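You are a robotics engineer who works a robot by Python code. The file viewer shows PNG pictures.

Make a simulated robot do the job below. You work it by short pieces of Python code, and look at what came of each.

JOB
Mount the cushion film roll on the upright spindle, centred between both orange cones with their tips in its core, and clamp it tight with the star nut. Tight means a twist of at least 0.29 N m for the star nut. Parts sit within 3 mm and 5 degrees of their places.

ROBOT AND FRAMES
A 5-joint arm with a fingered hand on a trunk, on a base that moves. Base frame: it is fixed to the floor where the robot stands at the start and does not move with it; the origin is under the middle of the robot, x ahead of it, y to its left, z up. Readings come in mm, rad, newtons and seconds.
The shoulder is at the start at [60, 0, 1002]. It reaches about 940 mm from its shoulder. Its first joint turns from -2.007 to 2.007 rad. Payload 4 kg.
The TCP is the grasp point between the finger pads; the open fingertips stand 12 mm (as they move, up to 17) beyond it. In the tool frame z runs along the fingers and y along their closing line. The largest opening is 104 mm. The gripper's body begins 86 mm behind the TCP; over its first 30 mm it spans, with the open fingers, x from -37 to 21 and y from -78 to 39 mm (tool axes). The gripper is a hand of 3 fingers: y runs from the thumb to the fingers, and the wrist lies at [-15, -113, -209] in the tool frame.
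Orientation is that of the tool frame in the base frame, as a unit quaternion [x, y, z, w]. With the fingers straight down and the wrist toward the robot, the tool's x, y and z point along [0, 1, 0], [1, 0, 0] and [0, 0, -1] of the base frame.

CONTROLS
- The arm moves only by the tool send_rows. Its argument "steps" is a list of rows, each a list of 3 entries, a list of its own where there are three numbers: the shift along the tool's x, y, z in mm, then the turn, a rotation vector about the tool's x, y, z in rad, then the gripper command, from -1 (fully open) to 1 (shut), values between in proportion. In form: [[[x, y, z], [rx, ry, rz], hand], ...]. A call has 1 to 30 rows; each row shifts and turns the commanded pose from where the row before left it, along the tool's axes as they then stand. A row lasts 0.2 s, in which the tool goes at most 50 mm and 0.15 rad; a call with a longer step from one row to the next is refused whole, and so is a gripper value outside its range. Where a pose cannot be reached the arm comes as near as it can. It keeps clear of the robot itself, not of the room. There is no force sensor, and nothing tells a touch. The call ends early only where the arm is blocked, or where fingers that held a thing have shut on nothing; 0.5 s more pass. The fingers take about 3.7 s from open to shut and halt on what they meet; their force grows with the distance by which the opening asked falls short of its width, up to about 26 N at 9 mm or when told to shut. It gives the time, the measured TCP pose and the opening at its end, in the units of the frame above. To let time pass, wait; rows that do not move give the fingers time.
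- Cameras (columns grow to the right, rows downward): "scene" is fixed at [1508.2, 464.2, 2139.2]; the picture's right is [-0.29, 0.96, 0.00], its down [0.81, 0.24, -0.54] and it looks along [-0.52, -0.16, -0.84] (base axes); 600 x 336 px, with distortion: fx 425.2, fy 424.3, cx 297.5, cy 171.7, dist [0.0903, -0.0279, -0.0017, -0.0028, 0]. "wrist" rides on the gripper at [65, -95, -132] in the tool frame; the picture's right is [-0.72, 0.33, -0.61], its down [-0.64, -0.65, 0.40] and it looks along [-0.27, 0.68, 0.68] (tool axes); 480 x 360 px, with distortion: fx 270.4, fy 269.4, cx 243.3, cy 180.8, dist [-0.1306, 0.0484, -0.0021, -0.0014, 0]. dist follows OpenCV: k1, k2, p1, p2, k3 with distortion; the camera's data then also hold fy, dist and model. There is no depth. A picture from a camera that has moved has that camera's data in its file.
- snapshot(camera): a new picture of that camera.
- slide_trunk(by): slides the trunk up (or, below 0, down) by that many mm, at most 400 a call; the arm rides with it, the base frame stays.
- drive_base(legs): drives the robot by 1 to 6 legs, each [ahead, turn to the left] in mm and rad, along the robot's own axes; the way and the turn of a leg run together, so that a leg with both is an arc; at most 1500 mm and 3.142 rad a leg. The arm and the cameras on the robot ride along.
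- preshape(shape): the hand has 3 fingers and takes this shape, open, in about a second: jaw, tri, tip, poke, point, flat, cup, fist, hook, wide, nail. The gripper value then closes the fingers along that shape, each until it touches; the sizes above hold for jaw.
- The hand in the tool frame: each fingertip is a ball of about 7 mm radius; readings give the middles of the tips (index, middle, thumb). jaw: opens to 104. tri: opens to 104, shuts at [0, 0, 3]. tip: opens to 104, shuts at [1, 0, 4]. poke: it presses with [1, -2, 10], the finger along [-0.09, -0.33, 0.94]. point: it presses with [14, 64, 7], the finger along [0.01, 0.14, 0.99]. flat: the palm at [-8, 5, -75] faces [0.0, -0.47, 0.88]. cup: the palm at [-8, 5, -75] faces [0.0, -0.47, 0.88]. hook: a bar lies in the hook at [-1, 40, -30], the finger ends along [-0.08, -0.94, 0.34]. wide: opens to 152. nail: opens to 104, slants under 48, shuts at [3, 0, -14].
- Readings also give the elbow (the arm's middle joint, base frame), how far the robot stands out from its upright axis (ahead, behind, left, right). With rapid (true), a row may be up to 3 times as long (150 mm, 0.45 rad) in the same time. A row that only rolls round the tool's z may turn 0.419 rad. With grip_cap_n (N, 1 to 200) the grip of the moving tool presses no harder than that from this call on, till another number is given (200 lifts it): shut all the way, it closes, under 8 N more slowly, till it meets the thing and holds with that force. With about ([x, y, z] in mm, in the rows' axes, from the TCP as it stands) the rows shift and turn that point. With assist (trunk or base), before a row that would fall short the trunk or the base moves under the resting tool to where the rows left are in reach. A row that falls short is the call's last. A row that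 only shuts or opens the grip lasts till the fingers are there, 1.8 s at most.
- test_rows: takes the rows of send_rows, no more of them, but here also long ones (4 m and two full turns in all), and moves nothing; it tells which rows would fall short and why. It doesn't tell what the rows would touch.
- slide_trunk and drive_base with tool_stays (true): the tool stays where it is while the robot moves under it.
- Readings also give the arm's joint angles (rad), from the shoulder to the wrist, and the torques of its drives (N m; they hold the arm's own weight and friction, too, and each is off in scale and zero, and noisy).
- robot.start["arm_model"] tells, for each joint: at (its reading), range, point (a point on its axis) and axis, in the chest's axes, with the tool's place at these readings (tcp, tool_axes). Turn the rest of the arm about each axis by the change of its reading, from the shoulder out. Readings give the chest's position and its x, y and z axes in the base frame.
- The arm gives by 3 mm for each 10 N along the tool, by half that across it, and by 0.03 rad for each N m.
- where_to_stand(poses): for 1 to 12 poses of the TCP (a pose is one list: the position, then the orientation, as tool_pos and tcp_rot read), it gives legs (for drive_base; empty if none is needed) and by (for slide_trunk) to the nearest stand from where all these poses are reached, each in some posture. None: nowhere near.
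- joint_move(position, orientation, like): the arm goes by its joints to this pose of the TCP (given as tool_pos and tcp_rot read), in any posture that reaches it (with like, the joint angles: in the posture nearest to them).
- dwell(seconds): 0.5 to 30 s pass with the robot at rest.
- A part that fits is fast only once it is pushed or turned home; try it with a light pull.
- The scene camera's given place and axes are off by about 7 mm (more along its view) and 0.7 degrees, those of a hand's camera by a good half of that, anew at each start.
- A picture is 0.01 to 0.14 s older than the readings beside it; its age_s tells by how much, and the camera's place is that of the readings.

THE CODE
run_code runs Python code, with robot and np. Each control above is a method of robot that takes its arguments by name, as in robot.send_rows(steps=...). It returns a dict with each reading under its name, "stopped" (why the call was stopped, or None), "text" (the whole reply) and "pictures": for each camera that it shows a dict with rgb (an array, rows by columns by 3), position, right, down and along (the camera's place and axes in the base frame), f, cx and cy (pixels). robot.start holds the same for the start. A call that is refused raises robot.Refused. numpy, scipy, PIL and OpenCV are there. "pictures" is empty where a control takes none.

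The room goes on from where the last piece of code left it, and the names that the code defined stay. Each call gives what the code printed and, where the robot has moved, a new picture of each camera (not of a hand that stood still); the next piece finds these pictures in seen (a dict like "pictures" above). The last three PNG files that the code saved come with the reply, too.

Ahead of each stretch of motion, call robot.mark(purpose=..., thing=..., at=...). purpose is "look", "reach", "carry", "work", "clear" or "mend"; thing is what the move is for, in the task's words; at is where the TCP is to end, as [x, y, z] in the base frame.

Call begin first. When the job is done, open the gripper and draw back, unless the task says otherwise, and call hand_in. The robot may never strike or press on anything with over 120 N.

Request:
begin()

```text
The code runs in /workdir/runs/start0.
t: 0.0
tool_pos: [181.4, 365.9, 1019.9]
tcp_rot: [0.182, 0.983, 0.0, -0.002]
grip_width: 103.7
shape: jaw
fingertips: [[5.1, 58.2, 3.9], [-10.8, 58.6, 4.7], [-0.2, -59.0, 2.2]]
joint angles: [-1.21, -0.311, 0.0, 2.293, 0.0, 0.513, 0.007]
joint torques: [-0.17, -5.58, 0.1, -7.67, -0.01, -0.56, 0.08]
elbow: [37.3, -63.2, 1336.3]
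trunk travel left (down, up): [-515.0, 475.0]
robot x, y, heading: [0.5, -0.1, 0.003]
stands out: [286.0, 286.0, 436.0, 326.0]
chest position: [0.2, 0.1, 1001.3]
chest axes: [[1.0, 0.0, 0.0], [0.0, 1.0, -0.0001], [0.0, 0.0001, 1.0]]
at 0 s; pictures: scene, wrist
```

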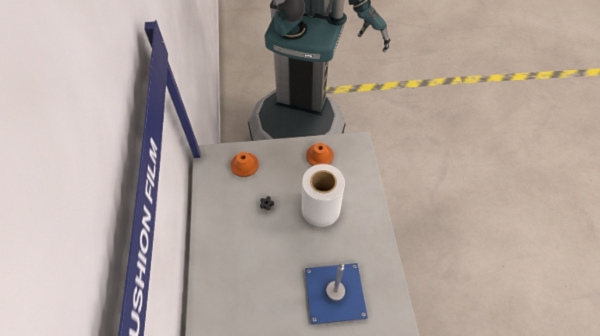

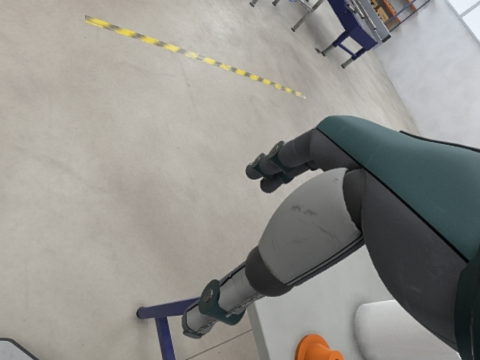

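```python
import pprint
s=robot.start
for k,v in s.items():
    if k!='pictures': print(k, v)
for c,p in s['pictures'].items():
    print(c,{k:(v if k!='rgb' else v.shape) for k,v in p.items()})
from PIL import Image
im=Image.fromarray(s['pictures']['scene']['rgb'])
im.crop((180,110,440,336)).resize((1300,1130),Image.BICUBIC).save('a.png')
print([m for m in dir(robot) if not m.startswith('_')])
```

```text
stopped None
text t: 0.0
tool_pos: [181.4, 365.9, 1019.9]
tcp_rot: [0.182, 0.983, 0.0, -0.002]
grip_width: 103.7
shape: jaw
fingertips: [[5.1, 58.2, 3.9], [-10.8, 58.6, 4.7], [-0.2, -59.0, 2.2]]
joint angles: [-1.21, -0.311, 0.0, 2.293, 0.0, 0.513, 0.007]
joint torques: [-0.17, -5.58, 0.1, -7.67, -0.01, -0.56, 0.08]
elbow: [37.3, -63.2, 1336.3]
trunk travel left (down, up): [-515.0, 475.0]
robot x, y, heading: [0.5, -0.1, 0.003]
stands out: [286.0, 286.0, 436.0, 326.0]
chest position: [0.2, 0.1, 1001.3]
chest axes: [[1.0, 0.0, 0.0], [0.0, 1.0, -0.0001], [0.0, 0.0001, 1.0]]
t 0.0
tool_pos [181.4, 365.9, 1019.9]
tcp_rot [0.182, 0.983, 0.0, -0.002]
grip_width 103.7
shape jaw
fingertips [[5.1, 58.2, 3.9], [-10.8, 58.6, 4.7], [-0.2, -59.0, 2.2]]
joint angles [-1.21, -0.311, 0.0, 2.293, 0.0, 0.513, 0.007]
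joint torques [-0.17, -5.58, 0.1, -7.67, -0.01, -0.56, 0.08]
elbow [37.3, -63.2, 1336.3]
trunk travel left (down, up) [-515.0, 475.0]
robot x, y, heading [0.5, -0.1, 0.003]
stands out [286.0, 286.0, 436.0, 326.0]
chest position [0.2, 0.1, 1001.3]
chest axes [[1.0, 0.0, 0.0], [0.0, 1.0, -0.0001], [0.0, 0.0001, 1.0]]
arm_model {'at': [-1.20899, -0.30997, 0.0, 2.29389, 0.0, 0.51278, 0.00733], 'range': [[-1.95477, 1.95477], [-0.31416, 2.70526], [0.0, 0.0], [0.03491, 2.56563], [0.0, 0.0], [-2.00713, 2.00713], [-3.00197, 3.00197]], 'point': [[60.0, -0.1, -99.9], [60.0, -0.1, 0.1], [49.0, -29.2, 97.0], [36.0, -63.7, 334.7], [78.1, 47.5, 323.3], [156.2, 254.1, 226.6], [171.1, 293.5, 170.6]], 'axis': [[0.0, 0.0001, -1.0], [-0.9353, 0.354, 0.0001], [0.0, 0.0, 0.0], [-0.9353, 0.354, 0.0001], [0.0, 0.0, 0.0], [-0.9353, 0.354, 0.0001], [0.2128, 0.5623, -0.7991]], 'slides': [False, False, False, False, False, False, False], 'tcp': [182.0, 365.6, 17.3], 'tool_axes': [[-0.9332, 0.3594, 0.0045], [0.3594, 0.9332, -0.0008], [-0.0045, 0.0009, -1.0]]}
scene {'position': array([1508.2,  464.2, 2139.2]), 'right': array([-0.2891,  0.9573,  0.    ]), 'down': array([ 0.8066,  0.2436, -0.5386]), 'along': array([-0.5156, -0.1557, -0.8426]), 'f': 425.2, 'cx': 297.5, 'cy': 171.7, 'fy': 424.3, 'dist': array([ 0.0903, -0.0279, -0.0017, -0.0028,  0.    ]), 'model': 'radial', 'age_s': 0.058, 'rgb': (336, 600, 3)}
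wrist {'position': array([  88.9,  300.5, 1152.4]), 'right': array([0.7921, 0.0459, 0.6087]), 'down': array([ 0.3614, -0.8389, -0.407 ]), 'along': array([ 0.4919,  0.5423, -0.6811]), 'f': 270.4, 'cx': 243.3, 'cy': 180.8, 'fy': 269.4, 'dist': array([-0.1306,  0.0484, -0.0021, -0.0014,  0.    ]), 'model': 'radial', 'age_s': 0.025, 'rgb': (360, 480, 3)}
['Refused', 'start']
at 0 s; pictures: a.png
```

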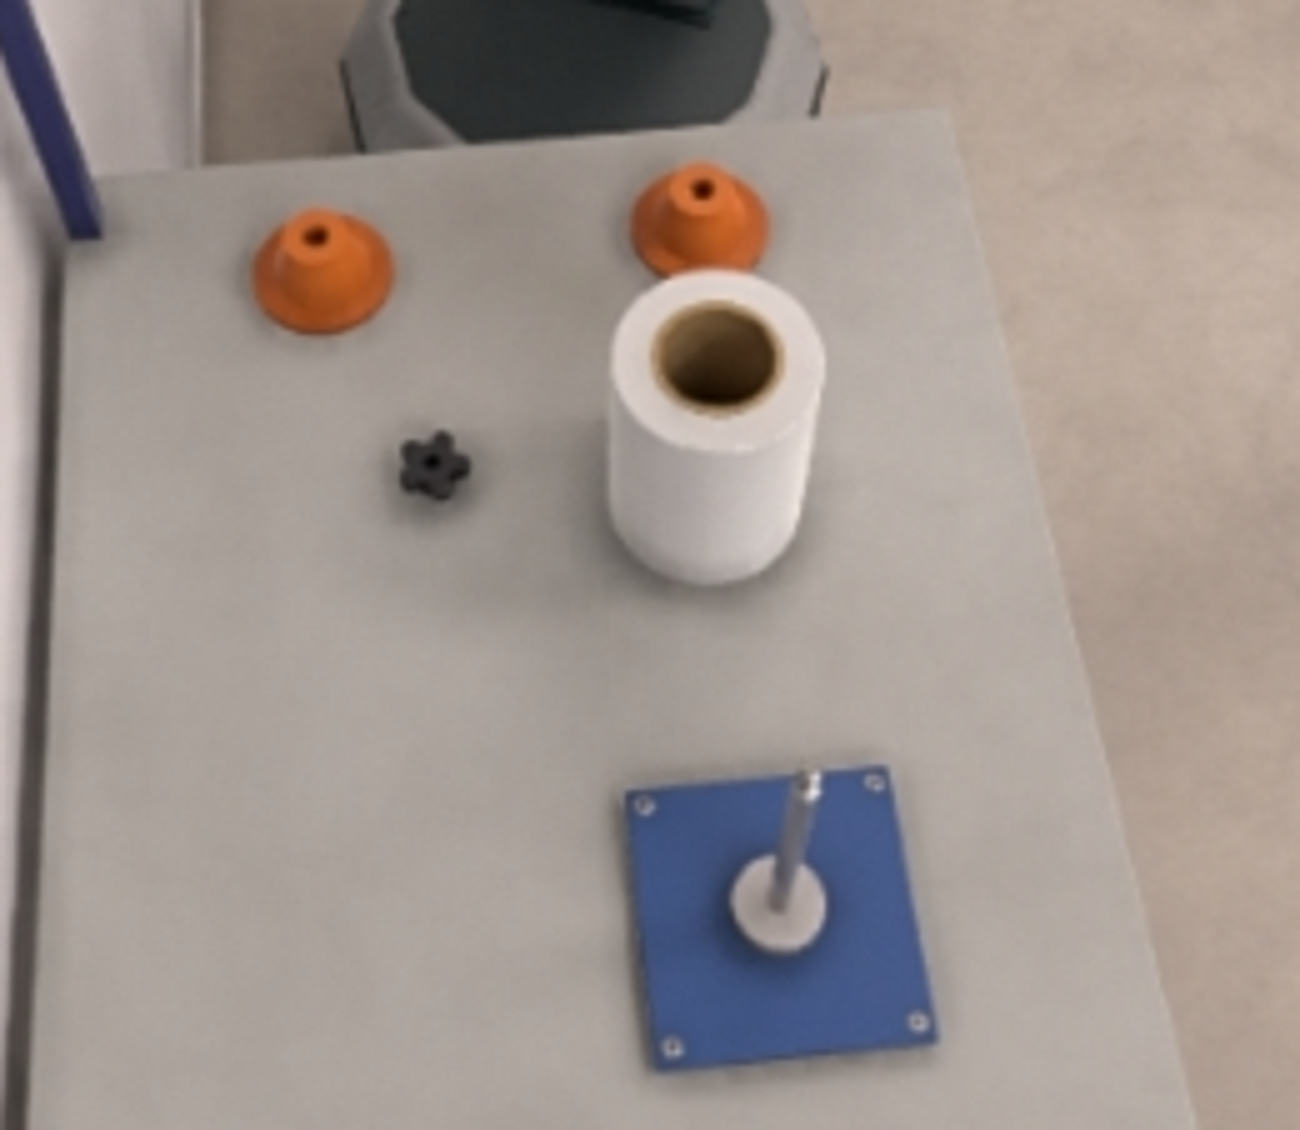

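```python
import cv2
from scipy.spatial.transform import Rotation as Rot
from PIL import Image, ImageDraw
np.set_printoptions(precision=3,suppress=True,linewidth=150)
def K(p): return np.array([[p['f'],0,p['cx']],[0,p['fy'],p['cy']],[0,0,1.]])
def RC(p):
    M=np.array([p['right'],p['down'],p['along']],float).T
    u,_,vt=np.linalg.svd(M); return u@vt
def ray(p,uv):
    uv=np.array(uv,float).reshape(-1,1,2)
    n=cv2.undistortPointsIter(uv,K(p),np.array(p['dist']),None,None,(3,50,1e-9)).reshape(-1,2)
    d=np.c_[n,np.ones(len(n))]@RC(p).T
    d/=np.linalg.norm(d,axis=1)[:,None]
    return d.squeeze()
def onz(p,uv,z):
    d=np.atleast_2d(ray(p,uv)); o=np.array(p['position'])
    return (o+d*((z-o[2])/d[:,2])[:,None]).squeeze()
def proj(p,X):
    X=np.atleast_2d(np.array(X,float))
    Xc=(X-np.array(p['position']))@RC(p)
    uv,_=cv2.projectPoints(Xc,np.zeros(3),np.zeros(3),K(p),np.array(p['dist']))
    return uv.reshape(-1,2).squeeze()
def tri(obs):
    A=np.zeros((3,3));b=np.zeros(3)
    for p,uv in obs:
        d=ray(p,uv);M=np.eye(3)-np.outer(d,d);A+=M;b+=M@np.array(p['position'])
    X=np.linalg.solve(A,b)
    return X,[np.linalg.norm(np.cross(X-np.array(p['position']),ray(p,uv))) for p,uv in obs]
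def zoom(p,box,sc,name,grid=10,pts=None,gamma=1.0):
    rgb=p['rgb'] if isinstance(p,dict) else p
    if gamma!=1: rgb=(255*(rgb/255.)**gamma).astype(np.uint8)
    im=Image.fromarray(rgb).crop(box); im=im.resize((im.width*sc,im.height*sc),Image.BICUBIC)
    d=ImageDraw.Draw(im)
    if grid:
        for u in range((box[0]//grid+1)*grid,box[2],grid):
            x=(u-box[0]+.5)*sc; d.line([x,0,x,8],fill=(255,0,0)); d.text((x+2,8),str(u),fill=(255,0,0))
            for v in range((box[1]//grid+1)*grid,box[3],grid):
                y=(v-box[1]+.5)*sc; d.point([x,y],fill=(0,255,0)); d.ellipse([x-1,y-1,x+1,y+1],fill=(0,255,0))
        for v in range((box[1]//grid+1)*grid,box[3],grid):
            y=(v-box[1]+.5)*sc; d.line([0,y,8,y],fill=(255,0,0)); d.text((10,y-4),str(v),fill=(255,0,0))
    if pts is not None:
        for u,v in np.array(pts).reshape(-1,2):
            x=(u-box[0]+.5)*sc;y=(v-box[1]+.5)*sc; d.ellipse([x-1.2,y-1.2,x+1.2,y+1.2],fill=(0,255,255))
    im.save(name)
S0=robot.start['pictures']['scene'];W0=robot.start['pictures']['wrist']
zoom(W0,(120,260,480,360),4,'a.png',20)
zoom(S0,(180,120,390,240),7,'b.png')
zoom(S0,(290,250,390,336),12,'c.png')
r=robot.snapshot(camera='scene'); print(r.keys()); print(np.abs(r['pictures']['scene']['rgb'].astype(int)-S0['rgb']).mean())
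```

```text
dict_keys(['stopped', 'text', 'taken', 'pictures'])
0.8253290343915344
at 0 s; pictures: a.png, b.png, c.png
```

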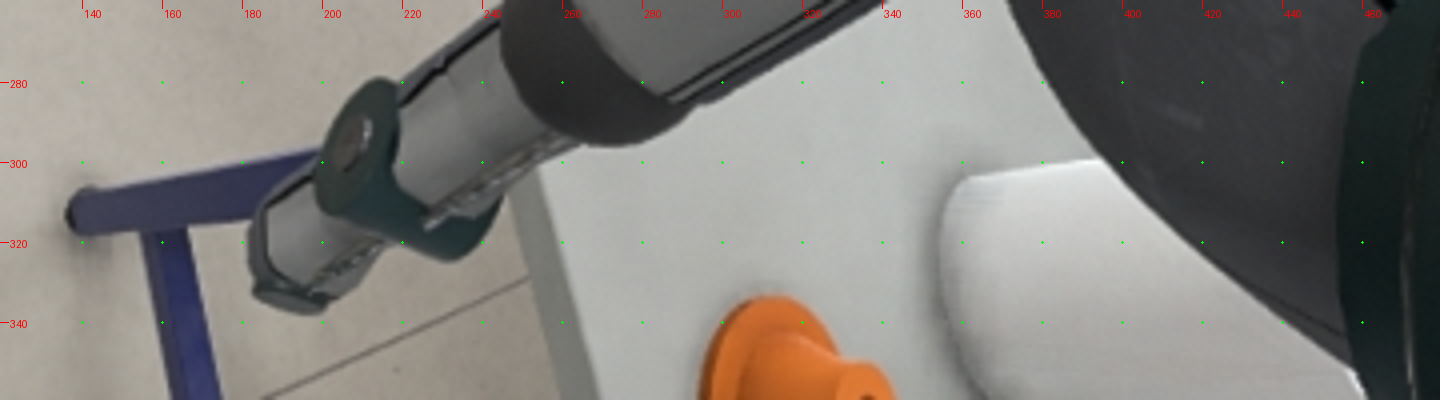

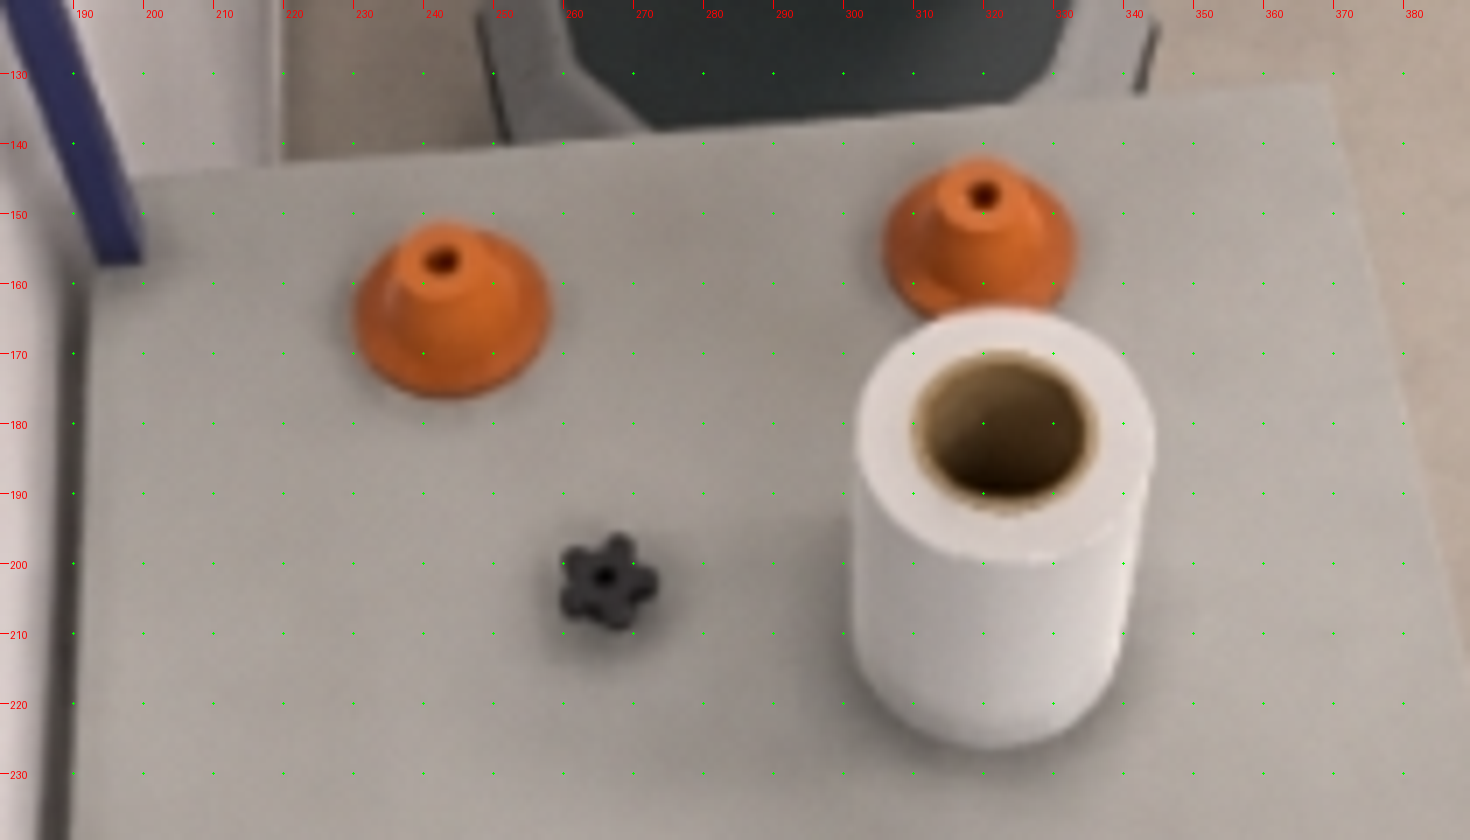

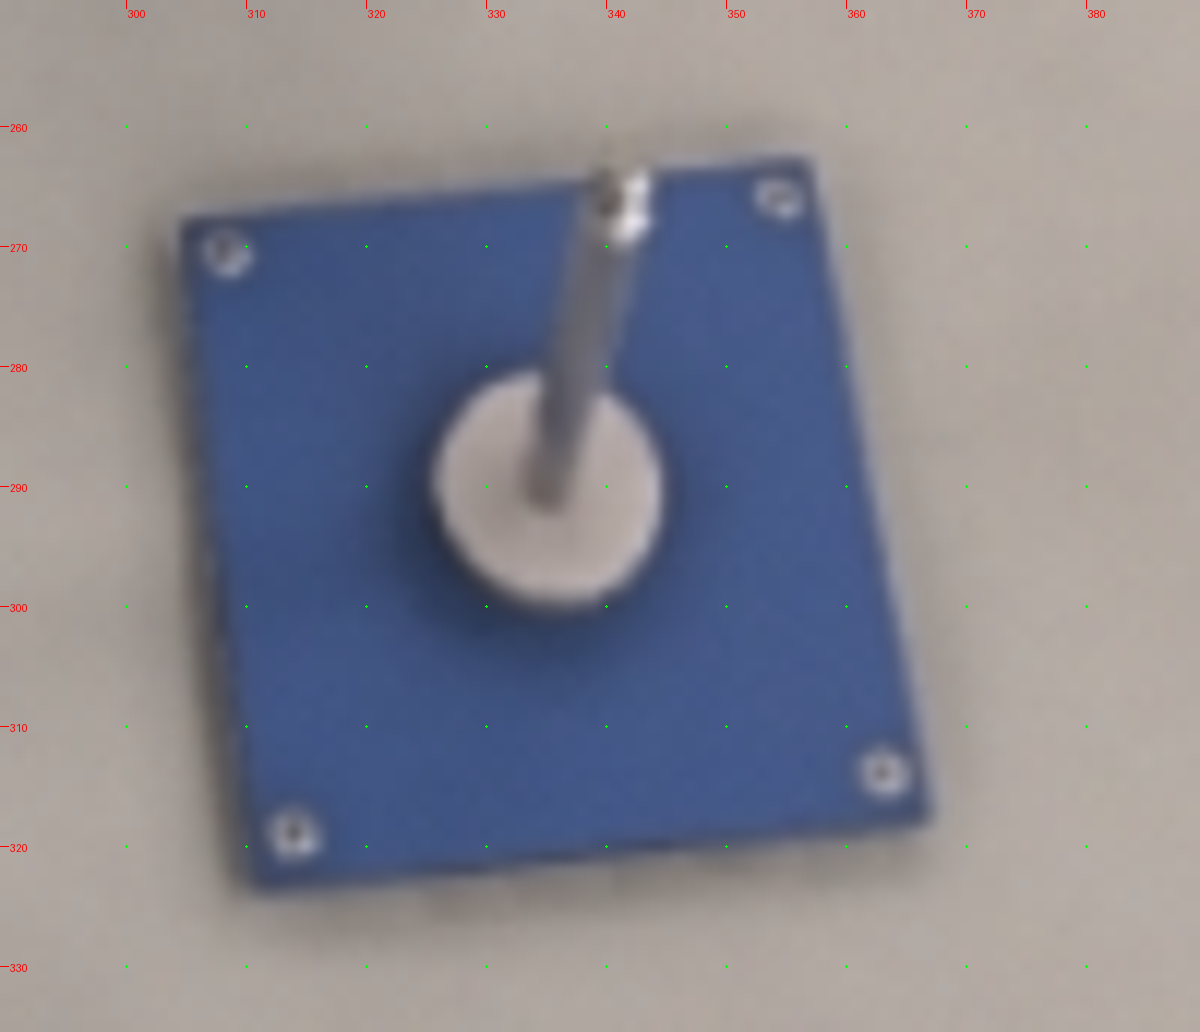

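```python
print(tri([(S0,(320,147.3)),(W0,(337.5,362))]))
for z in (720,750,780,800):
    print('z',z)
    print(' edge scene',onz(S0,[(200,144.5),(369.5,131.5),(418,336)],z))
    print(' edge wrist',onz(W0,[(254,301),(269.5,359)],z))
```

```text
(array([565.829, 274.272, 813.912]), [np.float64(4.425794370542722), np.float64(4.425794370542732)])
z 720
 edge scene [[ 628.457 -219.048  720.   ]
 [ 359.88   433.834  720.   ]
 [1117.293  741.611  720.   ]]
 edge wrist [[442.994 381.996 720.   ]
 [484.825 280.329 720.   ]]
z 750
 edge scene [[ 647.054 -204.605  750.   ]
 [ 384.154  434.476  750.   ]
 [1125.556  735.747  750.   ]]
 edge wrist [[418.427 376.341 750.   ]
 [457.356 281.728 750.   ]]
z 780
 edge scene [[ 665.65  -190.162  780.   ]
 [ 408.428  435.118  780.   ]
 [1133.819  729.883  780.   ]]
 edge wrist [[393.86  370.687 780.   ]
 [429.886 283.128 780.   ]]
z 800
 edge scene [[ 678.048 -180.533  800.   ]
 [ 424.611  435.546  800.   ]
 [1139.328  725.974  800.   ]]
 edge wrist [[377.482 366.918 800.   ]
 [411.573 284.061 800.   ]]
at 0 s; pictures: none, as the robot has not moved
```

```python
zt=755
print('coneA base',onz(S0,[(305.5,154.5),(333.3,154.5),(319.4,154.5)],zt+5))
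print('coneB base',onz(S0,[(230.2,164),(258.2,164),(244.2,164),(244,176.3)],zt+5))
for z in (800,805,810,815):print(z,'tops',onz(S0,[(320,147.3),(242.6,156.8),(313.3,147.3),(326.5,147.3)],z).round(1).tolist())
print('nut',onz(S0,[(266,201.8),(259.5,202),(273.5,202)],zt+25))
print('roll bottom',onz(S0,[(301.2,208),(340.2,208),(321,226.3)],zt))
for z in (880,900,920,940):print(z,'roll top',onz(S0,[(323.2,181),(302,181),(344.5,181),(311.3,181),(334.8,181),(309.7,181),(336.5,181)],z).round(1).tolist())
print('plate',onz(S0,[(304.5,267.5),(357,262.5),(367.2,318),(310,323.8)],zt+8))
for z in (770,780,790,800): print('disc',z,onz(S0,[(335.2,290),(325.6,290),(344.8,290)],z).round(1).tolist())
for z in (950,980,1000,1020,1050): print('tip',z,onz(S0,[(341.5,263)],z))
```

```text
coneA base [[577.722 216.237 760.   ]
 [546.008 321.399 760.   ]
 [561.851 268.825 760.   ]]
coneB base [[705.783 -50.924 760.   ]
 [674.345  52.757 760.   ]
 [690.079   0.843 760.   ]
 [743.257  20.055 760.   ]]
800 tops [[555.7, 267.8, 800.0], [684.6, -3.2, 800.0], [563.2, 242.9, 800.0], [548.5, 291.9, 800.0]]
805 tops [[559.3, 268.5, 805.0], [687.7, -1.4, 805.0], [566.8, 243.7, 805.0], [552.0, 292.5, 805.0]]
810 tops [[562.8, 269.2, 810.0], [690.7, 0.3, 810.0], [570.3, 244.5, 810.0], [555.6, 293.2, 810.0]]
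815 tops [[566.4, 270.0, 815.0], [693.8, 2.1, 815.0], [573.8, 245.4, 815.0], [559.2, 293.8, 815.0]]
nut [[833.754 141.282 780.   ]
 [841.3   119.04  780.   ]
 [826.715 167.549 780.   ]]
roll bottom [[808.63  267.129 755.   ]
 [767.317 403.832 755.   ]
 [858.7   355.703 755.   ]]
880 roll top [[748.6, 327.9, 880.0], [769.9, 257.5, 880.0], [727.3, 398.5, 880.0], [760.5, 288.4, 880.0], [737.0, 366.4, 880.0], [762.1, 283.1, 880.0], [735.3, 372.0, 880.0]]
900 roll top [[760.7, 330.1, 900.0], [781.6, 260.8, 900.0], [739.7, 399.6, 900.0], [772.4, 291.2, 900.0], [749.3, 367.9, 900.0], [774.0, 286.0, 900.0], [747.6, 373.5, 900.0]]
920 roll top [[772.8, 332.2, 920.0], [793.3, 264.1, 920.0], [752.1, 400.6, 920.0], [784.3, 294.0, 920.0], [761.5, 369.5, 920.0], [785.8, 288.8, 920.0], [759.9, 374.9, 920.0]]
940 roll top [[784.8, 334.4, 940.0], [805.0, 267.4, 940.0], [764.5, 401.7, 940.0], [796.2, 296.8, 940.0], [773.8, 371.0, 940.0], [797.7, 291.7, 940.0], [772.1, 376.4, 940.0]]
plate [[1024.344  342.764  763.   ]
 [ 956.29   507.037  763.   ]
 [1123.257  575.743  763.   ]
 [1191.994  409.691  763.   ]]
disc 770 [[1070.0, 459.3, 770.0], [1079.0, 429.6, 770.0], [1060.9, 488.9, 770.0]]
disc 780 [[1073.2, 459.3, 780.0], [1082.1, 429.9, 780.0], [1064.2, 488.7, 780.0]]
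disc 790 [[1076.4, 459.4, 790.0], [1085.2, 430.2, 790.0], [1067.5, 488.5, 790.0]]
disc 800 [[1079.6, 459.4, 800.0], [1088.4, 430.4, 800.0], [1070.7, 488.4, 800.0]]
tip 950 [1045.911  458.478  950.   ]
tip 980 [1057.574  458.622  980.   ]
tip 1000 [1065.348  458.719 1000.   ]
tip 1020 [1073.123  458.815 1020.   ]
tip 1050 [1084.785  458.959 1050.   ]
at 0 s; pictures: none, as the robot has not moved
```

```python
from scipy.optimize import least_squares
AM=robot.start['arm_model']
JI=[0,1,3,5,6]
q0=np.array(AM['at']); RNG=np.array(AM['range'])[JI]
def fk_chest(q5):
    p=np.array(AM['tcp'],float); R=Rot.from_matrix(np.array(AM['tool_axes']).T).as_matrix()
    pts=[]
    for k in range(4,-1,-1):
        j=JI[k]; ax=np.array(AM['axis'][j]);ax=ax/np.linalg.norm(ax); pt=np.array(AM['point'][j])
        Q=Rot.from_rotvec(ax*(q5[k]-q0[j])).as_matrix()
        p=pt+Q@(p-pt); R=Q@R; pts=[pt+Q@(x-pt) for x in pts]+[pt]
    return p,R,pts[::-1]
p_,R_,pts_=fk_chest(q0[JI])
W_T=R_.T@(pts_[3]-p_); A_T=R_.T@np.array(AM['axis'][6]); A_T/=np.linalg.norm(A_T)
print(W_T,A_T)
e=onz(S0,[(200,144.5),(369.5,131.5),(418,336)],755)
C=e[1][:2]; U=(e[2]-e[1])[:2];U/=np.linalg.norm(U); V=np.array([-U[1],U[0]])
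def tuv(p): d=np.array(p[:2])-C; return np.array([d@U,d@V])
def uv2(u,v): return C+u*U+v*V
th=np.arctan2(U[1],U[0]); print(C,np.degrees(th))
P=tuv([0.5,-0.1]); Rr=450
h=np.arctan2(-P[1],-P[0])+np.arcsin(Rr/np.linalg.norm(P)); L=np.sqrt(P@P-Rr**2); hend=np.radians(-41)
legs=[[0,float(h+th-0.003)],[float(L),0],[float(Rr*(h-hend)),float(hend-h)]]
print(legs)
end=uv2(Rr*np.cos(hend+np.pi/2),Rr*np.sin(hend+np.pi/2)); sh=end+60*np.array([np.cos(hend+th),np.sin(hend+th)])
print(end,tuv(end),sh)
for n,p in dict(A=(562,269),B=(690,1),nut=(833,141),roll=(787,335),sp=(1074,459)).items():
    d=np.array(p)-sh; print(n,tuv(p),np.linalg.norm(d),np.degrees(np.arctan2(d[1],d[0])-hend-th))
zoom(S0,(240,0,420,150),7,'a.png',20,gamma=0.7)
zoom(W0,(0,0,480,360),3,'b.png',40,gamma=0.8)
```

```text
[ -15.052 -113.488 -209.281] [-0.     0.602  0.799]
[388.2   434.583] 22.114507852090174
[[0, 1.7223680770242316], [369.8115821900446, 0], [924.7419431391572, -2.0549820958647937]]
[533.855 860.358] [295.227 339.619] [590.625 840.938]
A [  98.679 -218.83 ] 572.6536705316612 -73.97971227587041
B [ 116.372 -515.301] 845.7960212941281 -64.3670703255853
nut [ 301.556 -439.434] 740.7149283711605 -52.014514762829364
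roll [ 331.973 -242.389] 542.7119232268051 -49.90124360679278
sp [ 644.54  -235.555] 616.0584102210807 -19.42845900026473
at 0 s; pictures: a.png, b.png
```

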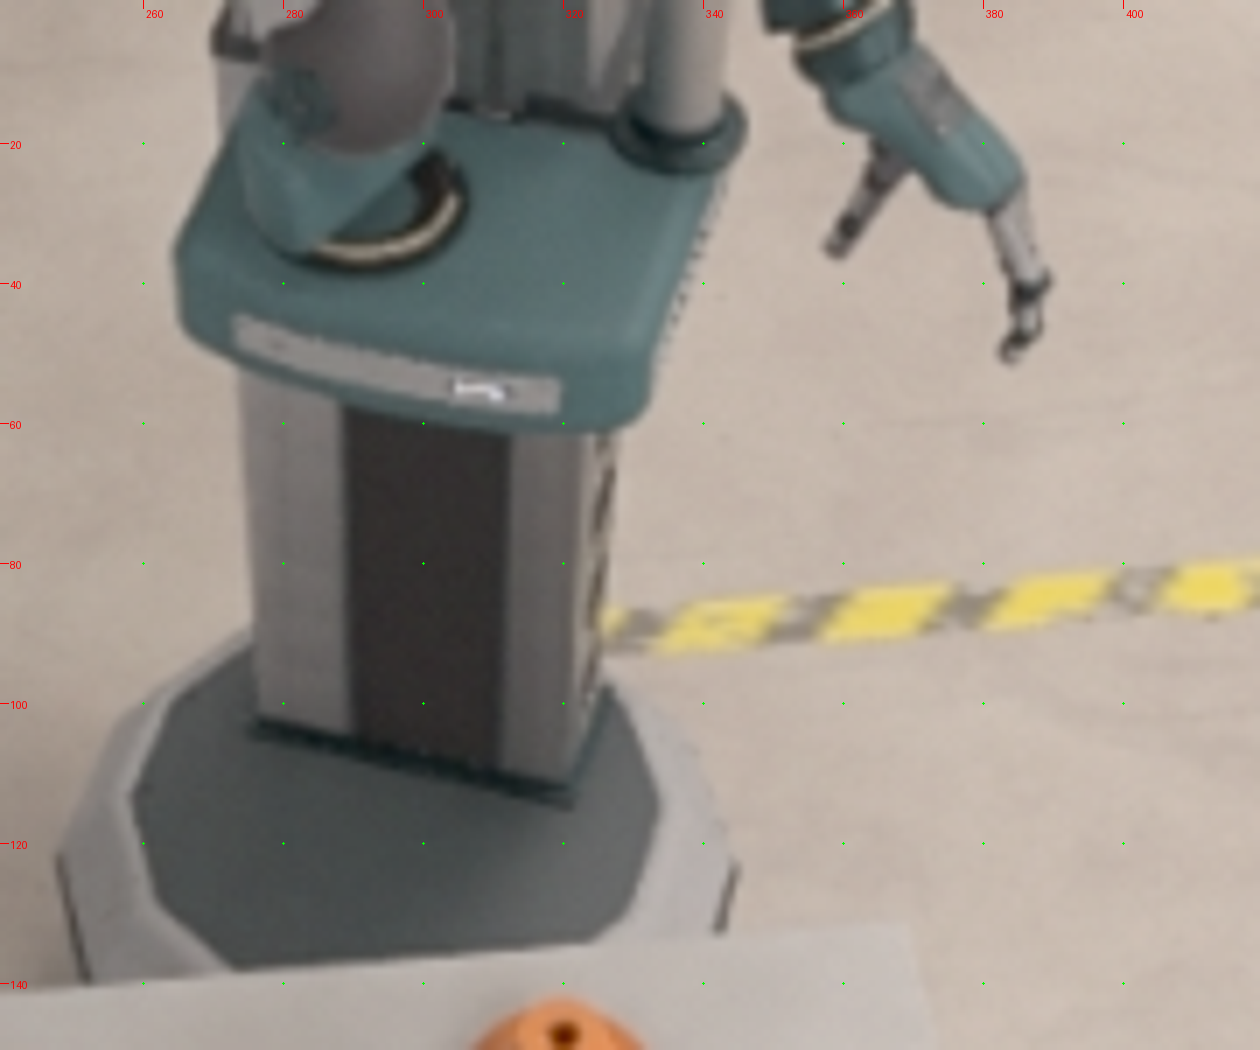

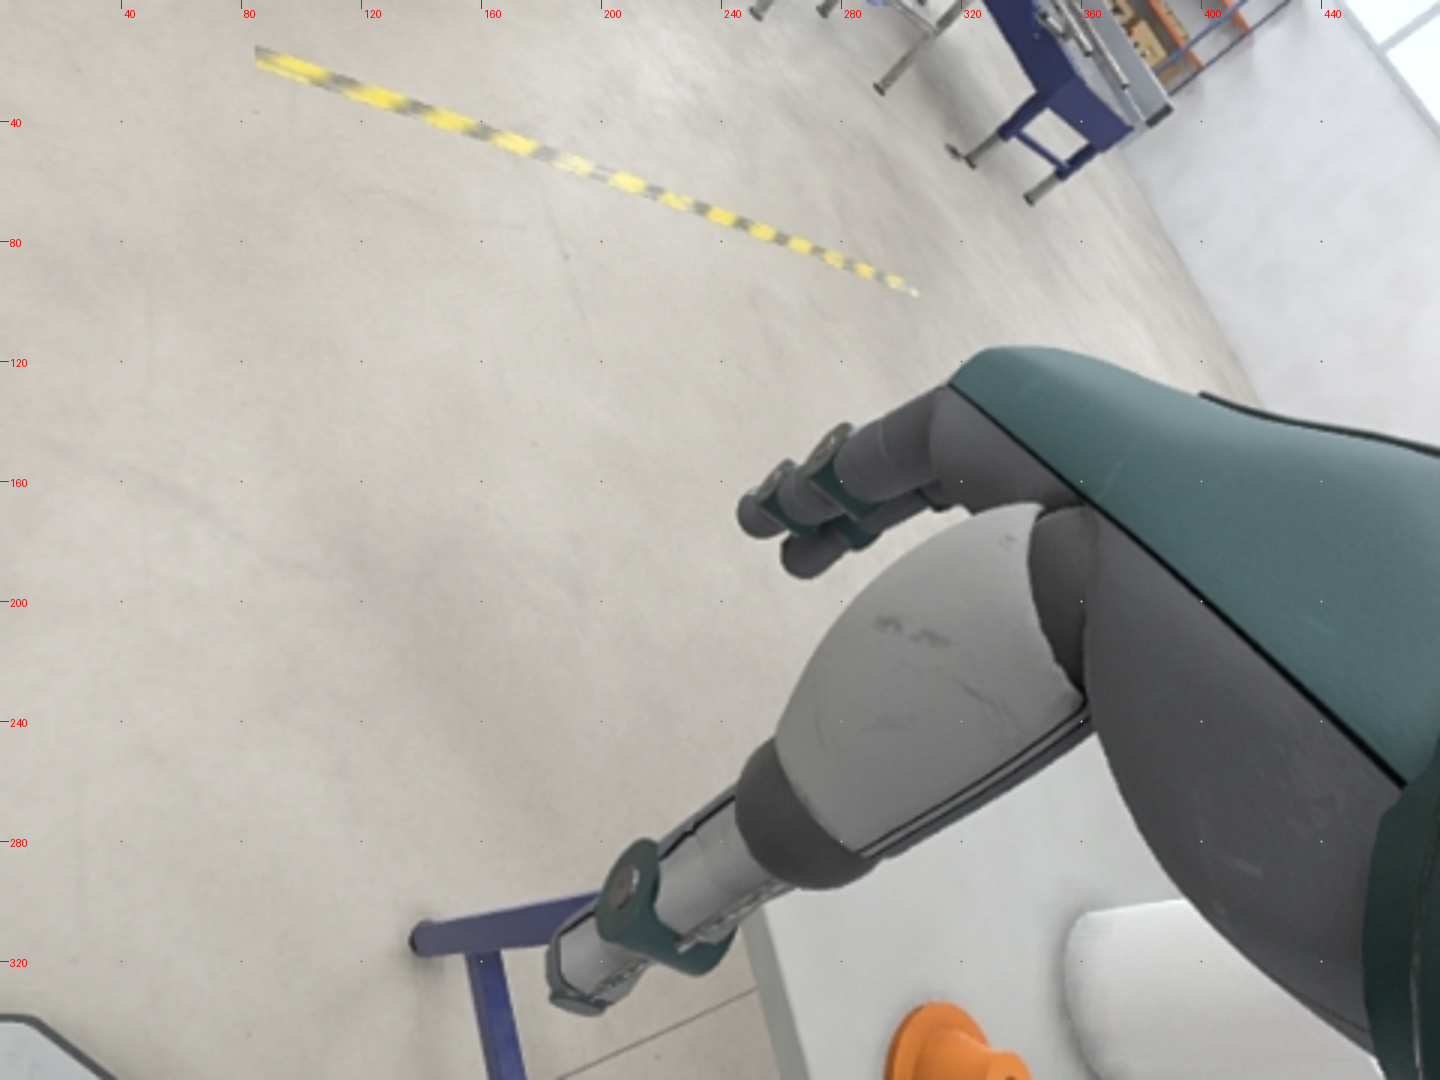

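```python
robot.mark(purpose='reach',thing='lower orange cone',at=[562,269,790])
r=robot.drive_base(legs=legs)
print(r['text'])
```

```text
t: 11.4
tool_pos: [828.4, 1142.8, 1018.8]
tcp_rot: [0.341, 0.94, 0.0, -0.001]
grip_width: 103.7
shape: jaw
fingertips: [[5.1, 58.2, 3.9], [-10.8, 58.6, 4.7], [-0.2, -59.0, 2.2]]
joint angles: [-1.21, -0.309, 0.0, 2.295, 0.0, 0.511, 0.007]
joint torques: [0.62, -5.65, -0.33, -7.96, -0.04, -0.55, -0.02]
elbow: [550.5, 783.9, 1336.3]
trunk travel left (down, up): [-515.0, 475.0]
robot x, y, heading: [538.0, 850.9, -0.329]
stands out: [286.0, 286.0, 436.0, 326.0]
chest position: [538.6, 853.9, 1002.1]
chest axes: [[0.9465, -0.3228, 0.0004], [0.3228, 0.9465, -0.0001], [-0.0004, 0.0003, 1.0]]
cut short: leg 3
at 11 s; pictures: scene, wrist
```

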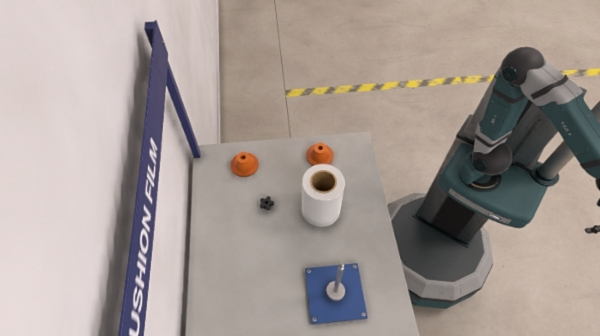

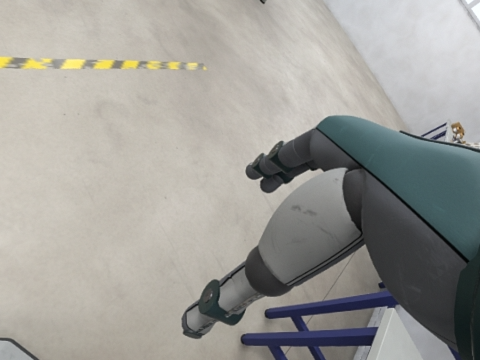

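```python
print(r['stopped'],[k for k in r])
ST=dict(r)
LOG=[]
def upd(r):
    global ST
    ST=dict(r); return r
def pose(r=None):
    r=r or ST
    return np.array(r['tool_pos'],float),Rot.from_quat(r['tcp_rot']).as_matrix()
def chest(r=None):
    r=r or ST
    return np.array(r['chest position'],float),Rot.from_matrix(np.array(r['chest axes']).T).as_matrix()
def fk(q5,r=None):
    c,Rc=chest(r); p,R,pts=fk_chest(q5); return c+Rc@p,Rc@R,[c+Rc@x for x in pts]
for rr in (robot.start,r):
    p,R,_=fk(np.array(rr['joint angles'])[JI],rr); pm,Rm=pose(rr); print(p-pm,Rot.from_matrix(R@Rm.T).as_rotvec())
B_T=np.cross(A_T,[1,0,0]); print(B_T)
def Rarm(az,pitch,roll):
    # pitch: roll axis below the horizontal
    f=np.array([np.cos(az),np.sin(az),0]);n=np.array([-np.sin(az),np.cos(az),0]);z=np.array([0,0,1.])
    a=f*np.cos(pitch)-z*np.sin(pitch); b=np.cross(a,n)
    R=np.c_[n,a,b]@np.linalg.inv(np.c_[[1,0,0],A_T,B_T])
    return Rot.from_rotvec(a*roll).as_matrix()@Rot.from_matrix(R).as_matrix()
def shoulder():
    c,Rc=chest(); return c+Rc@np.array([60,0,0.])
def solveR(p,pitch,roll,off=(0,0,0)):
    # orientation such that the tool point 'off' is at p
    s=shoulder(); az=np.arctan2(p[1]-s[1],p[0]-s[0])
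    w=Rarm(0,pitch,roll)@(np.array(off)-W_T)
    az-=np.arcsin(w[1]/np.hypot(p[0]-s[0],p[1]-s[1]))
    R=Rarm(az,pitch,roll)
    return np.array(p,float)-R@np.array(off,float),R
def pr(R):
    a=R@A_T; s=shoulder(); 
    pitch=np.arcsin(-a[2]); az=np.arctan2(a[1],a[0]); R0=Rarm(az,pitch,0)
    return pitch,Rot.from_matrix(R@R0.T).as_rotvec()@a
def ik(p,R,qi=None):
    qi=np.array(ST['joint angles'])[JI] if qi is None else qi
    def f(q):
        pp,RR,_=fk(q); return np.r_[pp-p,200*Rot.from_matrix(RR@R.T).as_rotvec()]
    s=least_squares(f,np.clip(qi,RNG[:,0]+1e-4,RNG[:,1]-1e-4),bounds=(RNG[:,0],RNG[:,1])); return s.x,np.linalg.norm(s.fun)
print(np.degrees(pr(pose()[1])),shoulder())
# camera in tool frame
def camtool(r,pic):
    p,R=pose(r); return R.T@(pic['position']-p),R.T@RC(pic)
CT,CR=camtool(robot.start,W0); print(CT,CR.T); print(camtool(r,seen['wrist']))
def vcam(p,R):
    d=dict(W0); M=R@CR; d.update(position=p+R@CT,right=M[:,0],down=M[:,1],along=M[:,2]); return d
def level(phi):
    # closing line level, fingers tilted phi from straight down, camera side up
    best=least_squares(lambda x:[Rarm(0,x[0],x[1])[2,1],Rarm(0,x[0],x[1])[2,0]-np.sin(phi),Rarm(0,x[0],x[1])[2,2]+np.cos(phi)],[0.4,1.0]); return best.x
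for ph in (30,45,60,70,75,80,90): print(ph,np.degrees(level(np.radians(ph))))
```

```text
None ['stopped', 'text', 't', 'tool_pos', 'tcp_rot', 'grip_width', 'shape', 'fingertips', 'joint angles', 'joint torques', 'elbow', 'trunk travel left (down, up)', 'robot x, y, heading', 'stands out', 'chest position', 'chest axes', 'cut short', 'pictures']
[ 0.517  0.121 -0.564] [ 0.002 -0.    -0.   ]
[ 0.183 -1.361 -0.045] [0.001 0.002 0.001]
[ 0.     0.799 -0.602]
[53.038  0.172] [ 595.388  834.533 1002.126]
[  63.474  -94.278 -132.183] [[-0.721  0.326 -0.612]
 [-0.639 -0.654  0.405]
 [-0.268  0.683  0.68 ]]
(array([  62.781,  -93.381, -133.219]), array([[-0.72 , -0.64 , -0.267],
       [ 0.326, -0.652,  0.684],
       [-0.612,  0.406,  0.679]]))
30 [43.761 43.809]
45 [34.385 58.958]
60 [23.538 70.839]
70 [15.854 77.644]
75 [11.932 80.839]
80 [ 7.974 83.942]
90 [ 0.003 90.   ]
at 11 s; pictures: none, as the robot has not moved
```

```python
def circ(c,rad,n=48,ax=(0,0,1)):
    ax=np.array(ax,float);ax/=np.linalg.norm(ax); e1=np.cross(ax,[0.3,0.9,0.1]);e1/=np.linalg.norm(e1);e2=np.cross(ax,e1)
    t=np.linspace(0,2*np.pi,n,endpoint=False); return np.array(c,float)+rad*(np.outer(np.cos(t),e1)+np.outer(np.sin(t),e2))
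OBJ=[circ((562,269,755),55),circ((562,269,810),25),circ((690,1,755),55),circ((690,1,810),25),circ((833,141,780),25),circ((787,335,755),70),circ((787,335,943),70),circ((787,335,943),38),circ((1074,459,782),31),np.array([[1074,459,z] for z in range(782,1030,5)]),np.array([[1024,343,763],[956,507,763],[1123,576,763],[1192,410,763]])]
def preview(poses,name):
    ims=[]
    for p,R in poses:
        c=vcam(p,R); im=Image.fromarray(seen['wrist']['rgb']).copy(); d=ImageDraw.Draw(im)
        for o in OBJ:
            X=(o-c['position'])@RC(c); ok=(X[:,2]>10)&(np.hypot(X[:,0],X[:,1])<1.5*X[:,2])
            if ok.any():
                for u,v in np.atleast_2d(proj(c,o[ok])): d.ellipse([u-1.5,v-1.5,u+1.5,v+1.5],fill=(255,0,0))
        ims.append(np.array(im))
    while len(ims)%3: ims.append(ims[-1]*0)
    Image.fromarray(np.vstack([np.hstack(ims[i:i+3]) for i in range(0,len(ims),3)])).save(name)
def pol(azd,rr,z): s=shoulder(); a=np.radians(azd); return np.array([s[0]+rr*np.cos(a),s[1]+rr*np.sin(a),z])
L60=level(np.radians(60));L45=level(np.radians(45))
WP=[(pol(-10,520,1080),*L45),(pol(-22,540,1090),*L45),(pol(-35,540,1090),*L45),(pol(-55,520,1060),*L45),(pol(-78,520,1020),*L45),(pol(-93,545,880),*L60)]
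PS=[solveR(*w) for w in WP]
for p,R in PS: print(p,ik(p,R))
preview(PS,'a.png')
```

```text
[1107.488  744.236 1080.   ] (array([-0.081, -0.127,  2.165,  0.133,  1.029]), np.float64(0.018762750198820125))
[1096.068  632.245 1090.   ] (array([ 0.126, -0.079,  2.087,  0.163,  1.029]), np.float64(0.029967057461791777))
[1037.73   524.801 1090.   ] (array([ 0.353, -0.079,  2.087,  0.163,  1.029]), np.float64(0.041438171617840976))
[ 893.648  408.574 1060.   ] (array([ 0.704, -0.103,  2.202,  0.072,  1.029]), np.float64(0.052106846081673146))
[ 703.502  325.896 1020.   ] (array([ 1.106, -0.043,  2.266, -0.052,  1.029]), np.float64(0.05106934182499107))
[566.865 290.28  880.   ] (array([-1.766,  2.705,  2.566, -0.621, -1.85 ]), np.float64(132.00026798712398))
at 11 s; pictures: a.png
```

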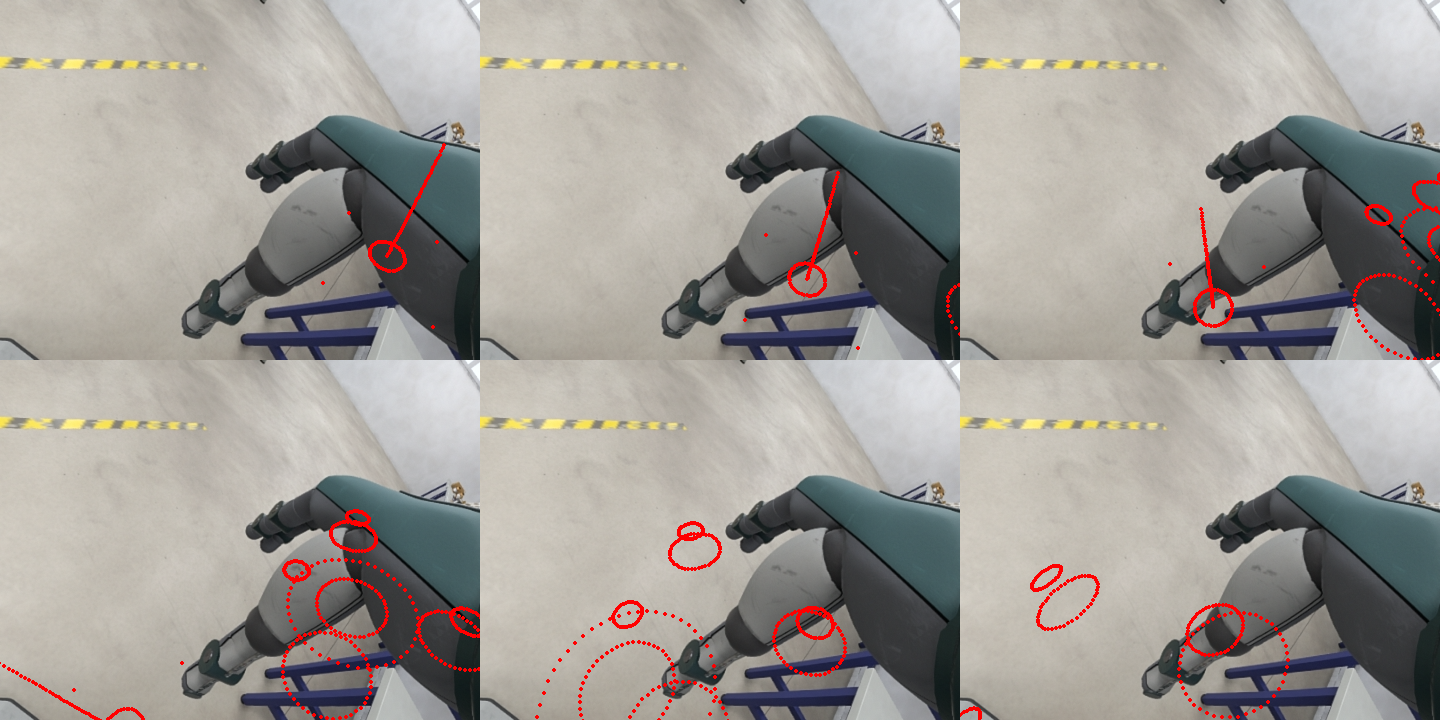

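```python
def ik(p,R,qi=None):
    if qi is None:
        s=shoulder(); hd=ST['robot x, y, heading'][2]; pt,ro=pr(R)
        a=(np.arctan2(p[1]-s[1],p[0]-s[0])-hd+np.pi)%(2*np.pi)-np.pi
        qi=np.array([-a,0.3,1.7,np.pi/2+pt-2.0,ro])
    def f(q):
        pp,RR,_=fk(q); return np.r_[pp-p,200*Rot.from_matrix(RR@R.T).as_rotvec()]
    s=least_squares(f,np.clip(qi,RNG[:,0]+1e-4,RNG[:,1]-1e-4),bounds=(RNG[:,0],RNG[:,1])); return s.x,round(float(np.linalg.norm(s.fun)),2)
WP=[(pol(-38,520,1070),*L60),(pol(-46,520,1070),*L60),(pol(-69,490,1040),*L60),(pol(-80,480,1020),*L60),(pol(-92,480,890),*L60),(pol(-93,500,830),*L60)]
PS=[solveR(*w) for w in WP]
for p,R in PS: print(p,ik(p,R),vcam(p,R)['position'])
preview(PS,'a.png')
```

```text
[1005.154  514.389 1070.   ] (array([ 0.408, -0.124,  2.336, -0.23 ,  1.236]), 0.04) [ 924.401  610.372 1191.062]
[ 956.611  460.476 1070.   ] (array([ 0.548, -0.124,  2.336, -0.23 ,  1.236]), 0.04) [ 890.002  566.763 1191.062]
[ 770.989  377.078 1040.   ] (array([ 0.954, -0.154,  2.466, -0.33 ,  1.236]), 0.04) [ 751.765  501.03  1161.062]
[ 678.739  361.825 1020.   ] (array([ 1.147, -0.137,  2.521, -0.402,  1.236]), 0.04) [ 683.725  487.16  1141.062]
[578.636 354.825 890.   ] (array([ 1.356,  0.302,  2.566, -0.874,  1.234]), 6.4) [ 609.572  476.384 1011.062]
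[569.22  335.218 830.   ] (array([ 1.371,  0.555,  2.491, -1.064,  1.236]), 0.0) [601.885 456.324 951.062]
at 11 s; pictures: a.png
```

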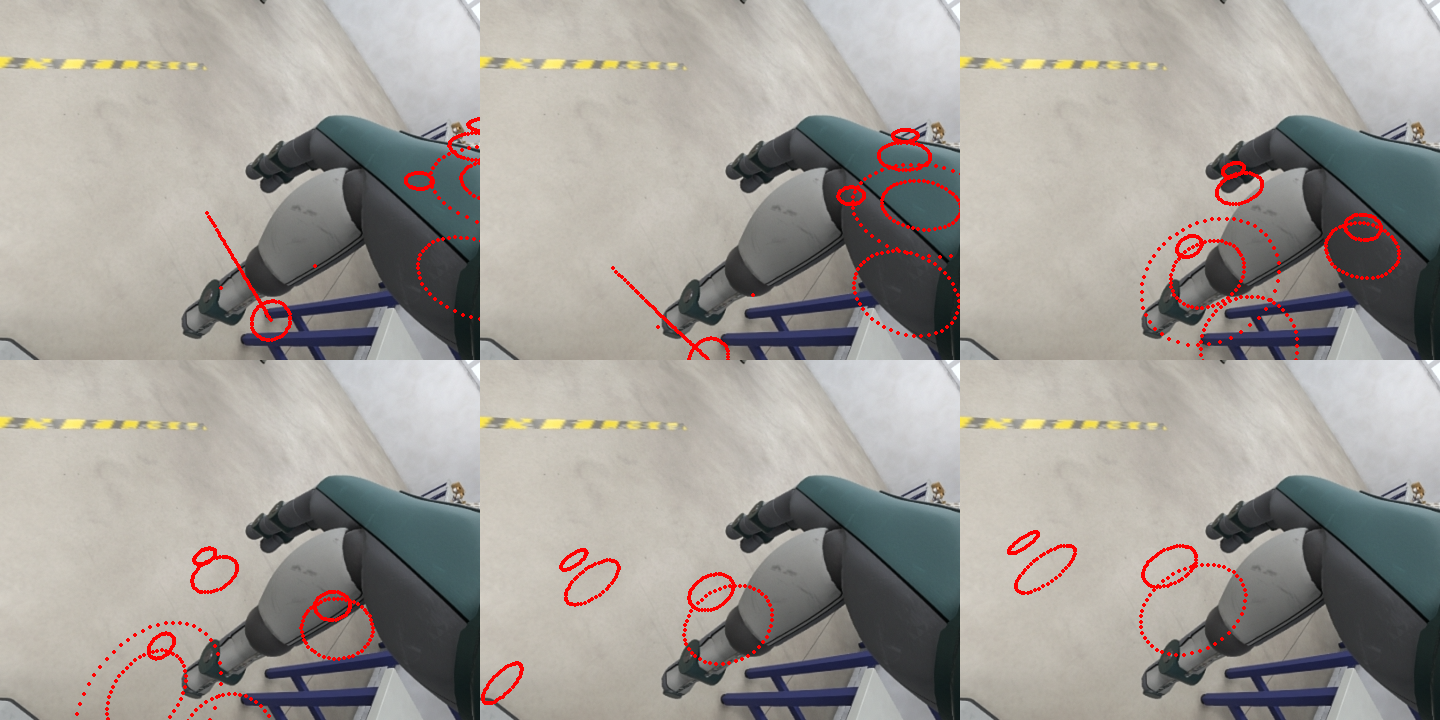

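```python
CMD=None; GRIP=-1.0; PICS=[]
def keep(tag):
    w=robot.snapshot(camera='wrist')['pictures']['wrist']; s=robot.snapshot(camera='scene')['pictures']['scene']
    PICS.append(dict(tag=tag,w=w,s=s,st={k:v for k,v in ST.items() if k not in('pictures','text')})); return PICS[-1]
def rows_from(poses,grips,start=None):
    p,R=start or CMD or pose(); rows=[]
    for (p2,R2),g in zip(poses,grips):
        rows.append([[float(x) for x in R.T@(p2-p)],[float(x) for x in Rot.from_matrix(R.T@R2).as_rotvec()],float(g)]); p,R=p2,R2
    return rows
def run(poses,grips=None,quiet=False,**kw):
    global CMD,GRIP
    if grips is None: grips=GRIP
    if np.isscalar(grips): grips=[grips]*len(poses)
    for i in range(0,len(poses),30):
        ps=poses[i:i+30]; gs=grips[i:i+30]
        r=upd(robot.send_rows(steps=rows_from(ps,gs),**kw)); CMD=ps[-1]; GRIP=gs[-1]
        p,R=pose(); extra={k:v for k,v in r.items() if k not in robot.start and k!='pictures'}
        if not quiet: print('t',r['t'],'pos',p,'err',p-CMD[0],'rot',Rot.from_matrix(R@CMD[1].T).as_rotvec(),'w',r['grip_width'],'tq',np.array(r['joint torques'])[JI],r['stopped'],extra)
        if r['stopped'] or np.linalg.norm(p-CMD[0])>15:
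            print('STOP',r['text']); CMD=None; break
    return r
def topol(p): s=shoulder(); d=np.array(p)-s; return np.array([np.degrees(np.arctan2(d[1],d[0])),np.hypot(d[0],d[1]),p[2]])
def path(wps,step=40,rstep=0.13,polar=False,off=(0,0,0),start=None,smooth=0.0,ease=True):
    p,R=start or CMD or pose(); pt,ro=pr(R); p=p+R@np.array(off,float)
    X=[np.r_[topol(p) if polar else p,pt,ro]]+[np.r_[topol(w[0]) if polar else w[0],w[1],w[2]] for w in wps]
    def mk(x): return solveR(pol(*x[:3]) if polar else x[:3],x[3],x[4],off)
    def cost(D):
        P=[mk(x) for x in D]
        return np.r_[0,np.cumsum([max(np.linalg.norm(b[0]-a[0])/step,Rot.from_matrix(a[1].T@b[1]).magnitude()/rstep,1e-9) for a,b in zip(P,P[1:])])]
    D=np.vstack([np.linspace(a,b,40,endpoint=False) for a,b in zip(X,X[1:])]+[X[-1]])
    c=cost(D)
    if smooth:
        from scipy.ndimage import gaussian_filter1d
        pad=4*smooth; tt=np.arange(-pad,c[-1]+pad,0.1)
        D=gaussian_filter1d(np.array([np.interp(tt,c,D[:,k]) for k in range(5)]).T,smooth/0.1,axis=0,mode='nearest'); D[0]=X[0];D[-1]=X[-1]; c=cost(D)
    n=max(1,int(np.ceil(c[-1]+(1 if ease and c[-1]>1 else 0)))); w=np.ones(n)
    if ease and n>2: w[0]=w[-1]=0.5
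    t=np.cumsum(w)/w.sum()*c[-1]
    return [mk(np.array([np.interp(x,c,D[:,k]) for k in range(5)])) for x in t]
def check(ps):
    q=None;worst=0;Q=[]
    for p,R in ps: q,e=ik(p,R,q); worst=max(worst,e);Q.append(q)
    Q=np.array(Q); print(len(ps),'rows; worst',worst,'qmin',Q.min(0),'qmax',Q.max(0)); return worst
ps=path([(pol(5,500,1070),*level(np.radians(40))),(pol(-38,520,1070),*L60)],polar=True,smooth=1,step=45,rstep=0.14)
check(ps)
print(robot.test_rows(steps=rows_from(ps,[-1]*len(ps)))['text'])
robot.mark(purpose='reach',thing='lower orange cone',at=[562,269,790])
run(ps); k=keep('sp1')
zoom(k['w'],(140,170,340,360),6,'a.png')
```

```text
22 rows; worst 0.06 qmin [-1.178 -0.301  2.197 -0.23   0.04 ] qmax [ 0.408 -0.124  2.336  0.5    1.236]
every row is in reach
fingertips at the last pose, as now bent (base frame): [[1011.0, 455.0, 1072.0], [1003.0, 454.0, 1057.0], [1009.0, 572.0, 1068.0]]
t 16.4 pos [1004.8  513.2 1067.7] err [-0.354 -1.189 -2.3  ] rot [0.    0.004 0.   ] w 103.5 tq [ 0.4  -9.94 -7.55 -0.73 -0.05] None {"joints allow a turn about the tool's z of": [0.0, 0.0]}
at 16 s; pictures: scene, wrist, a.png
```

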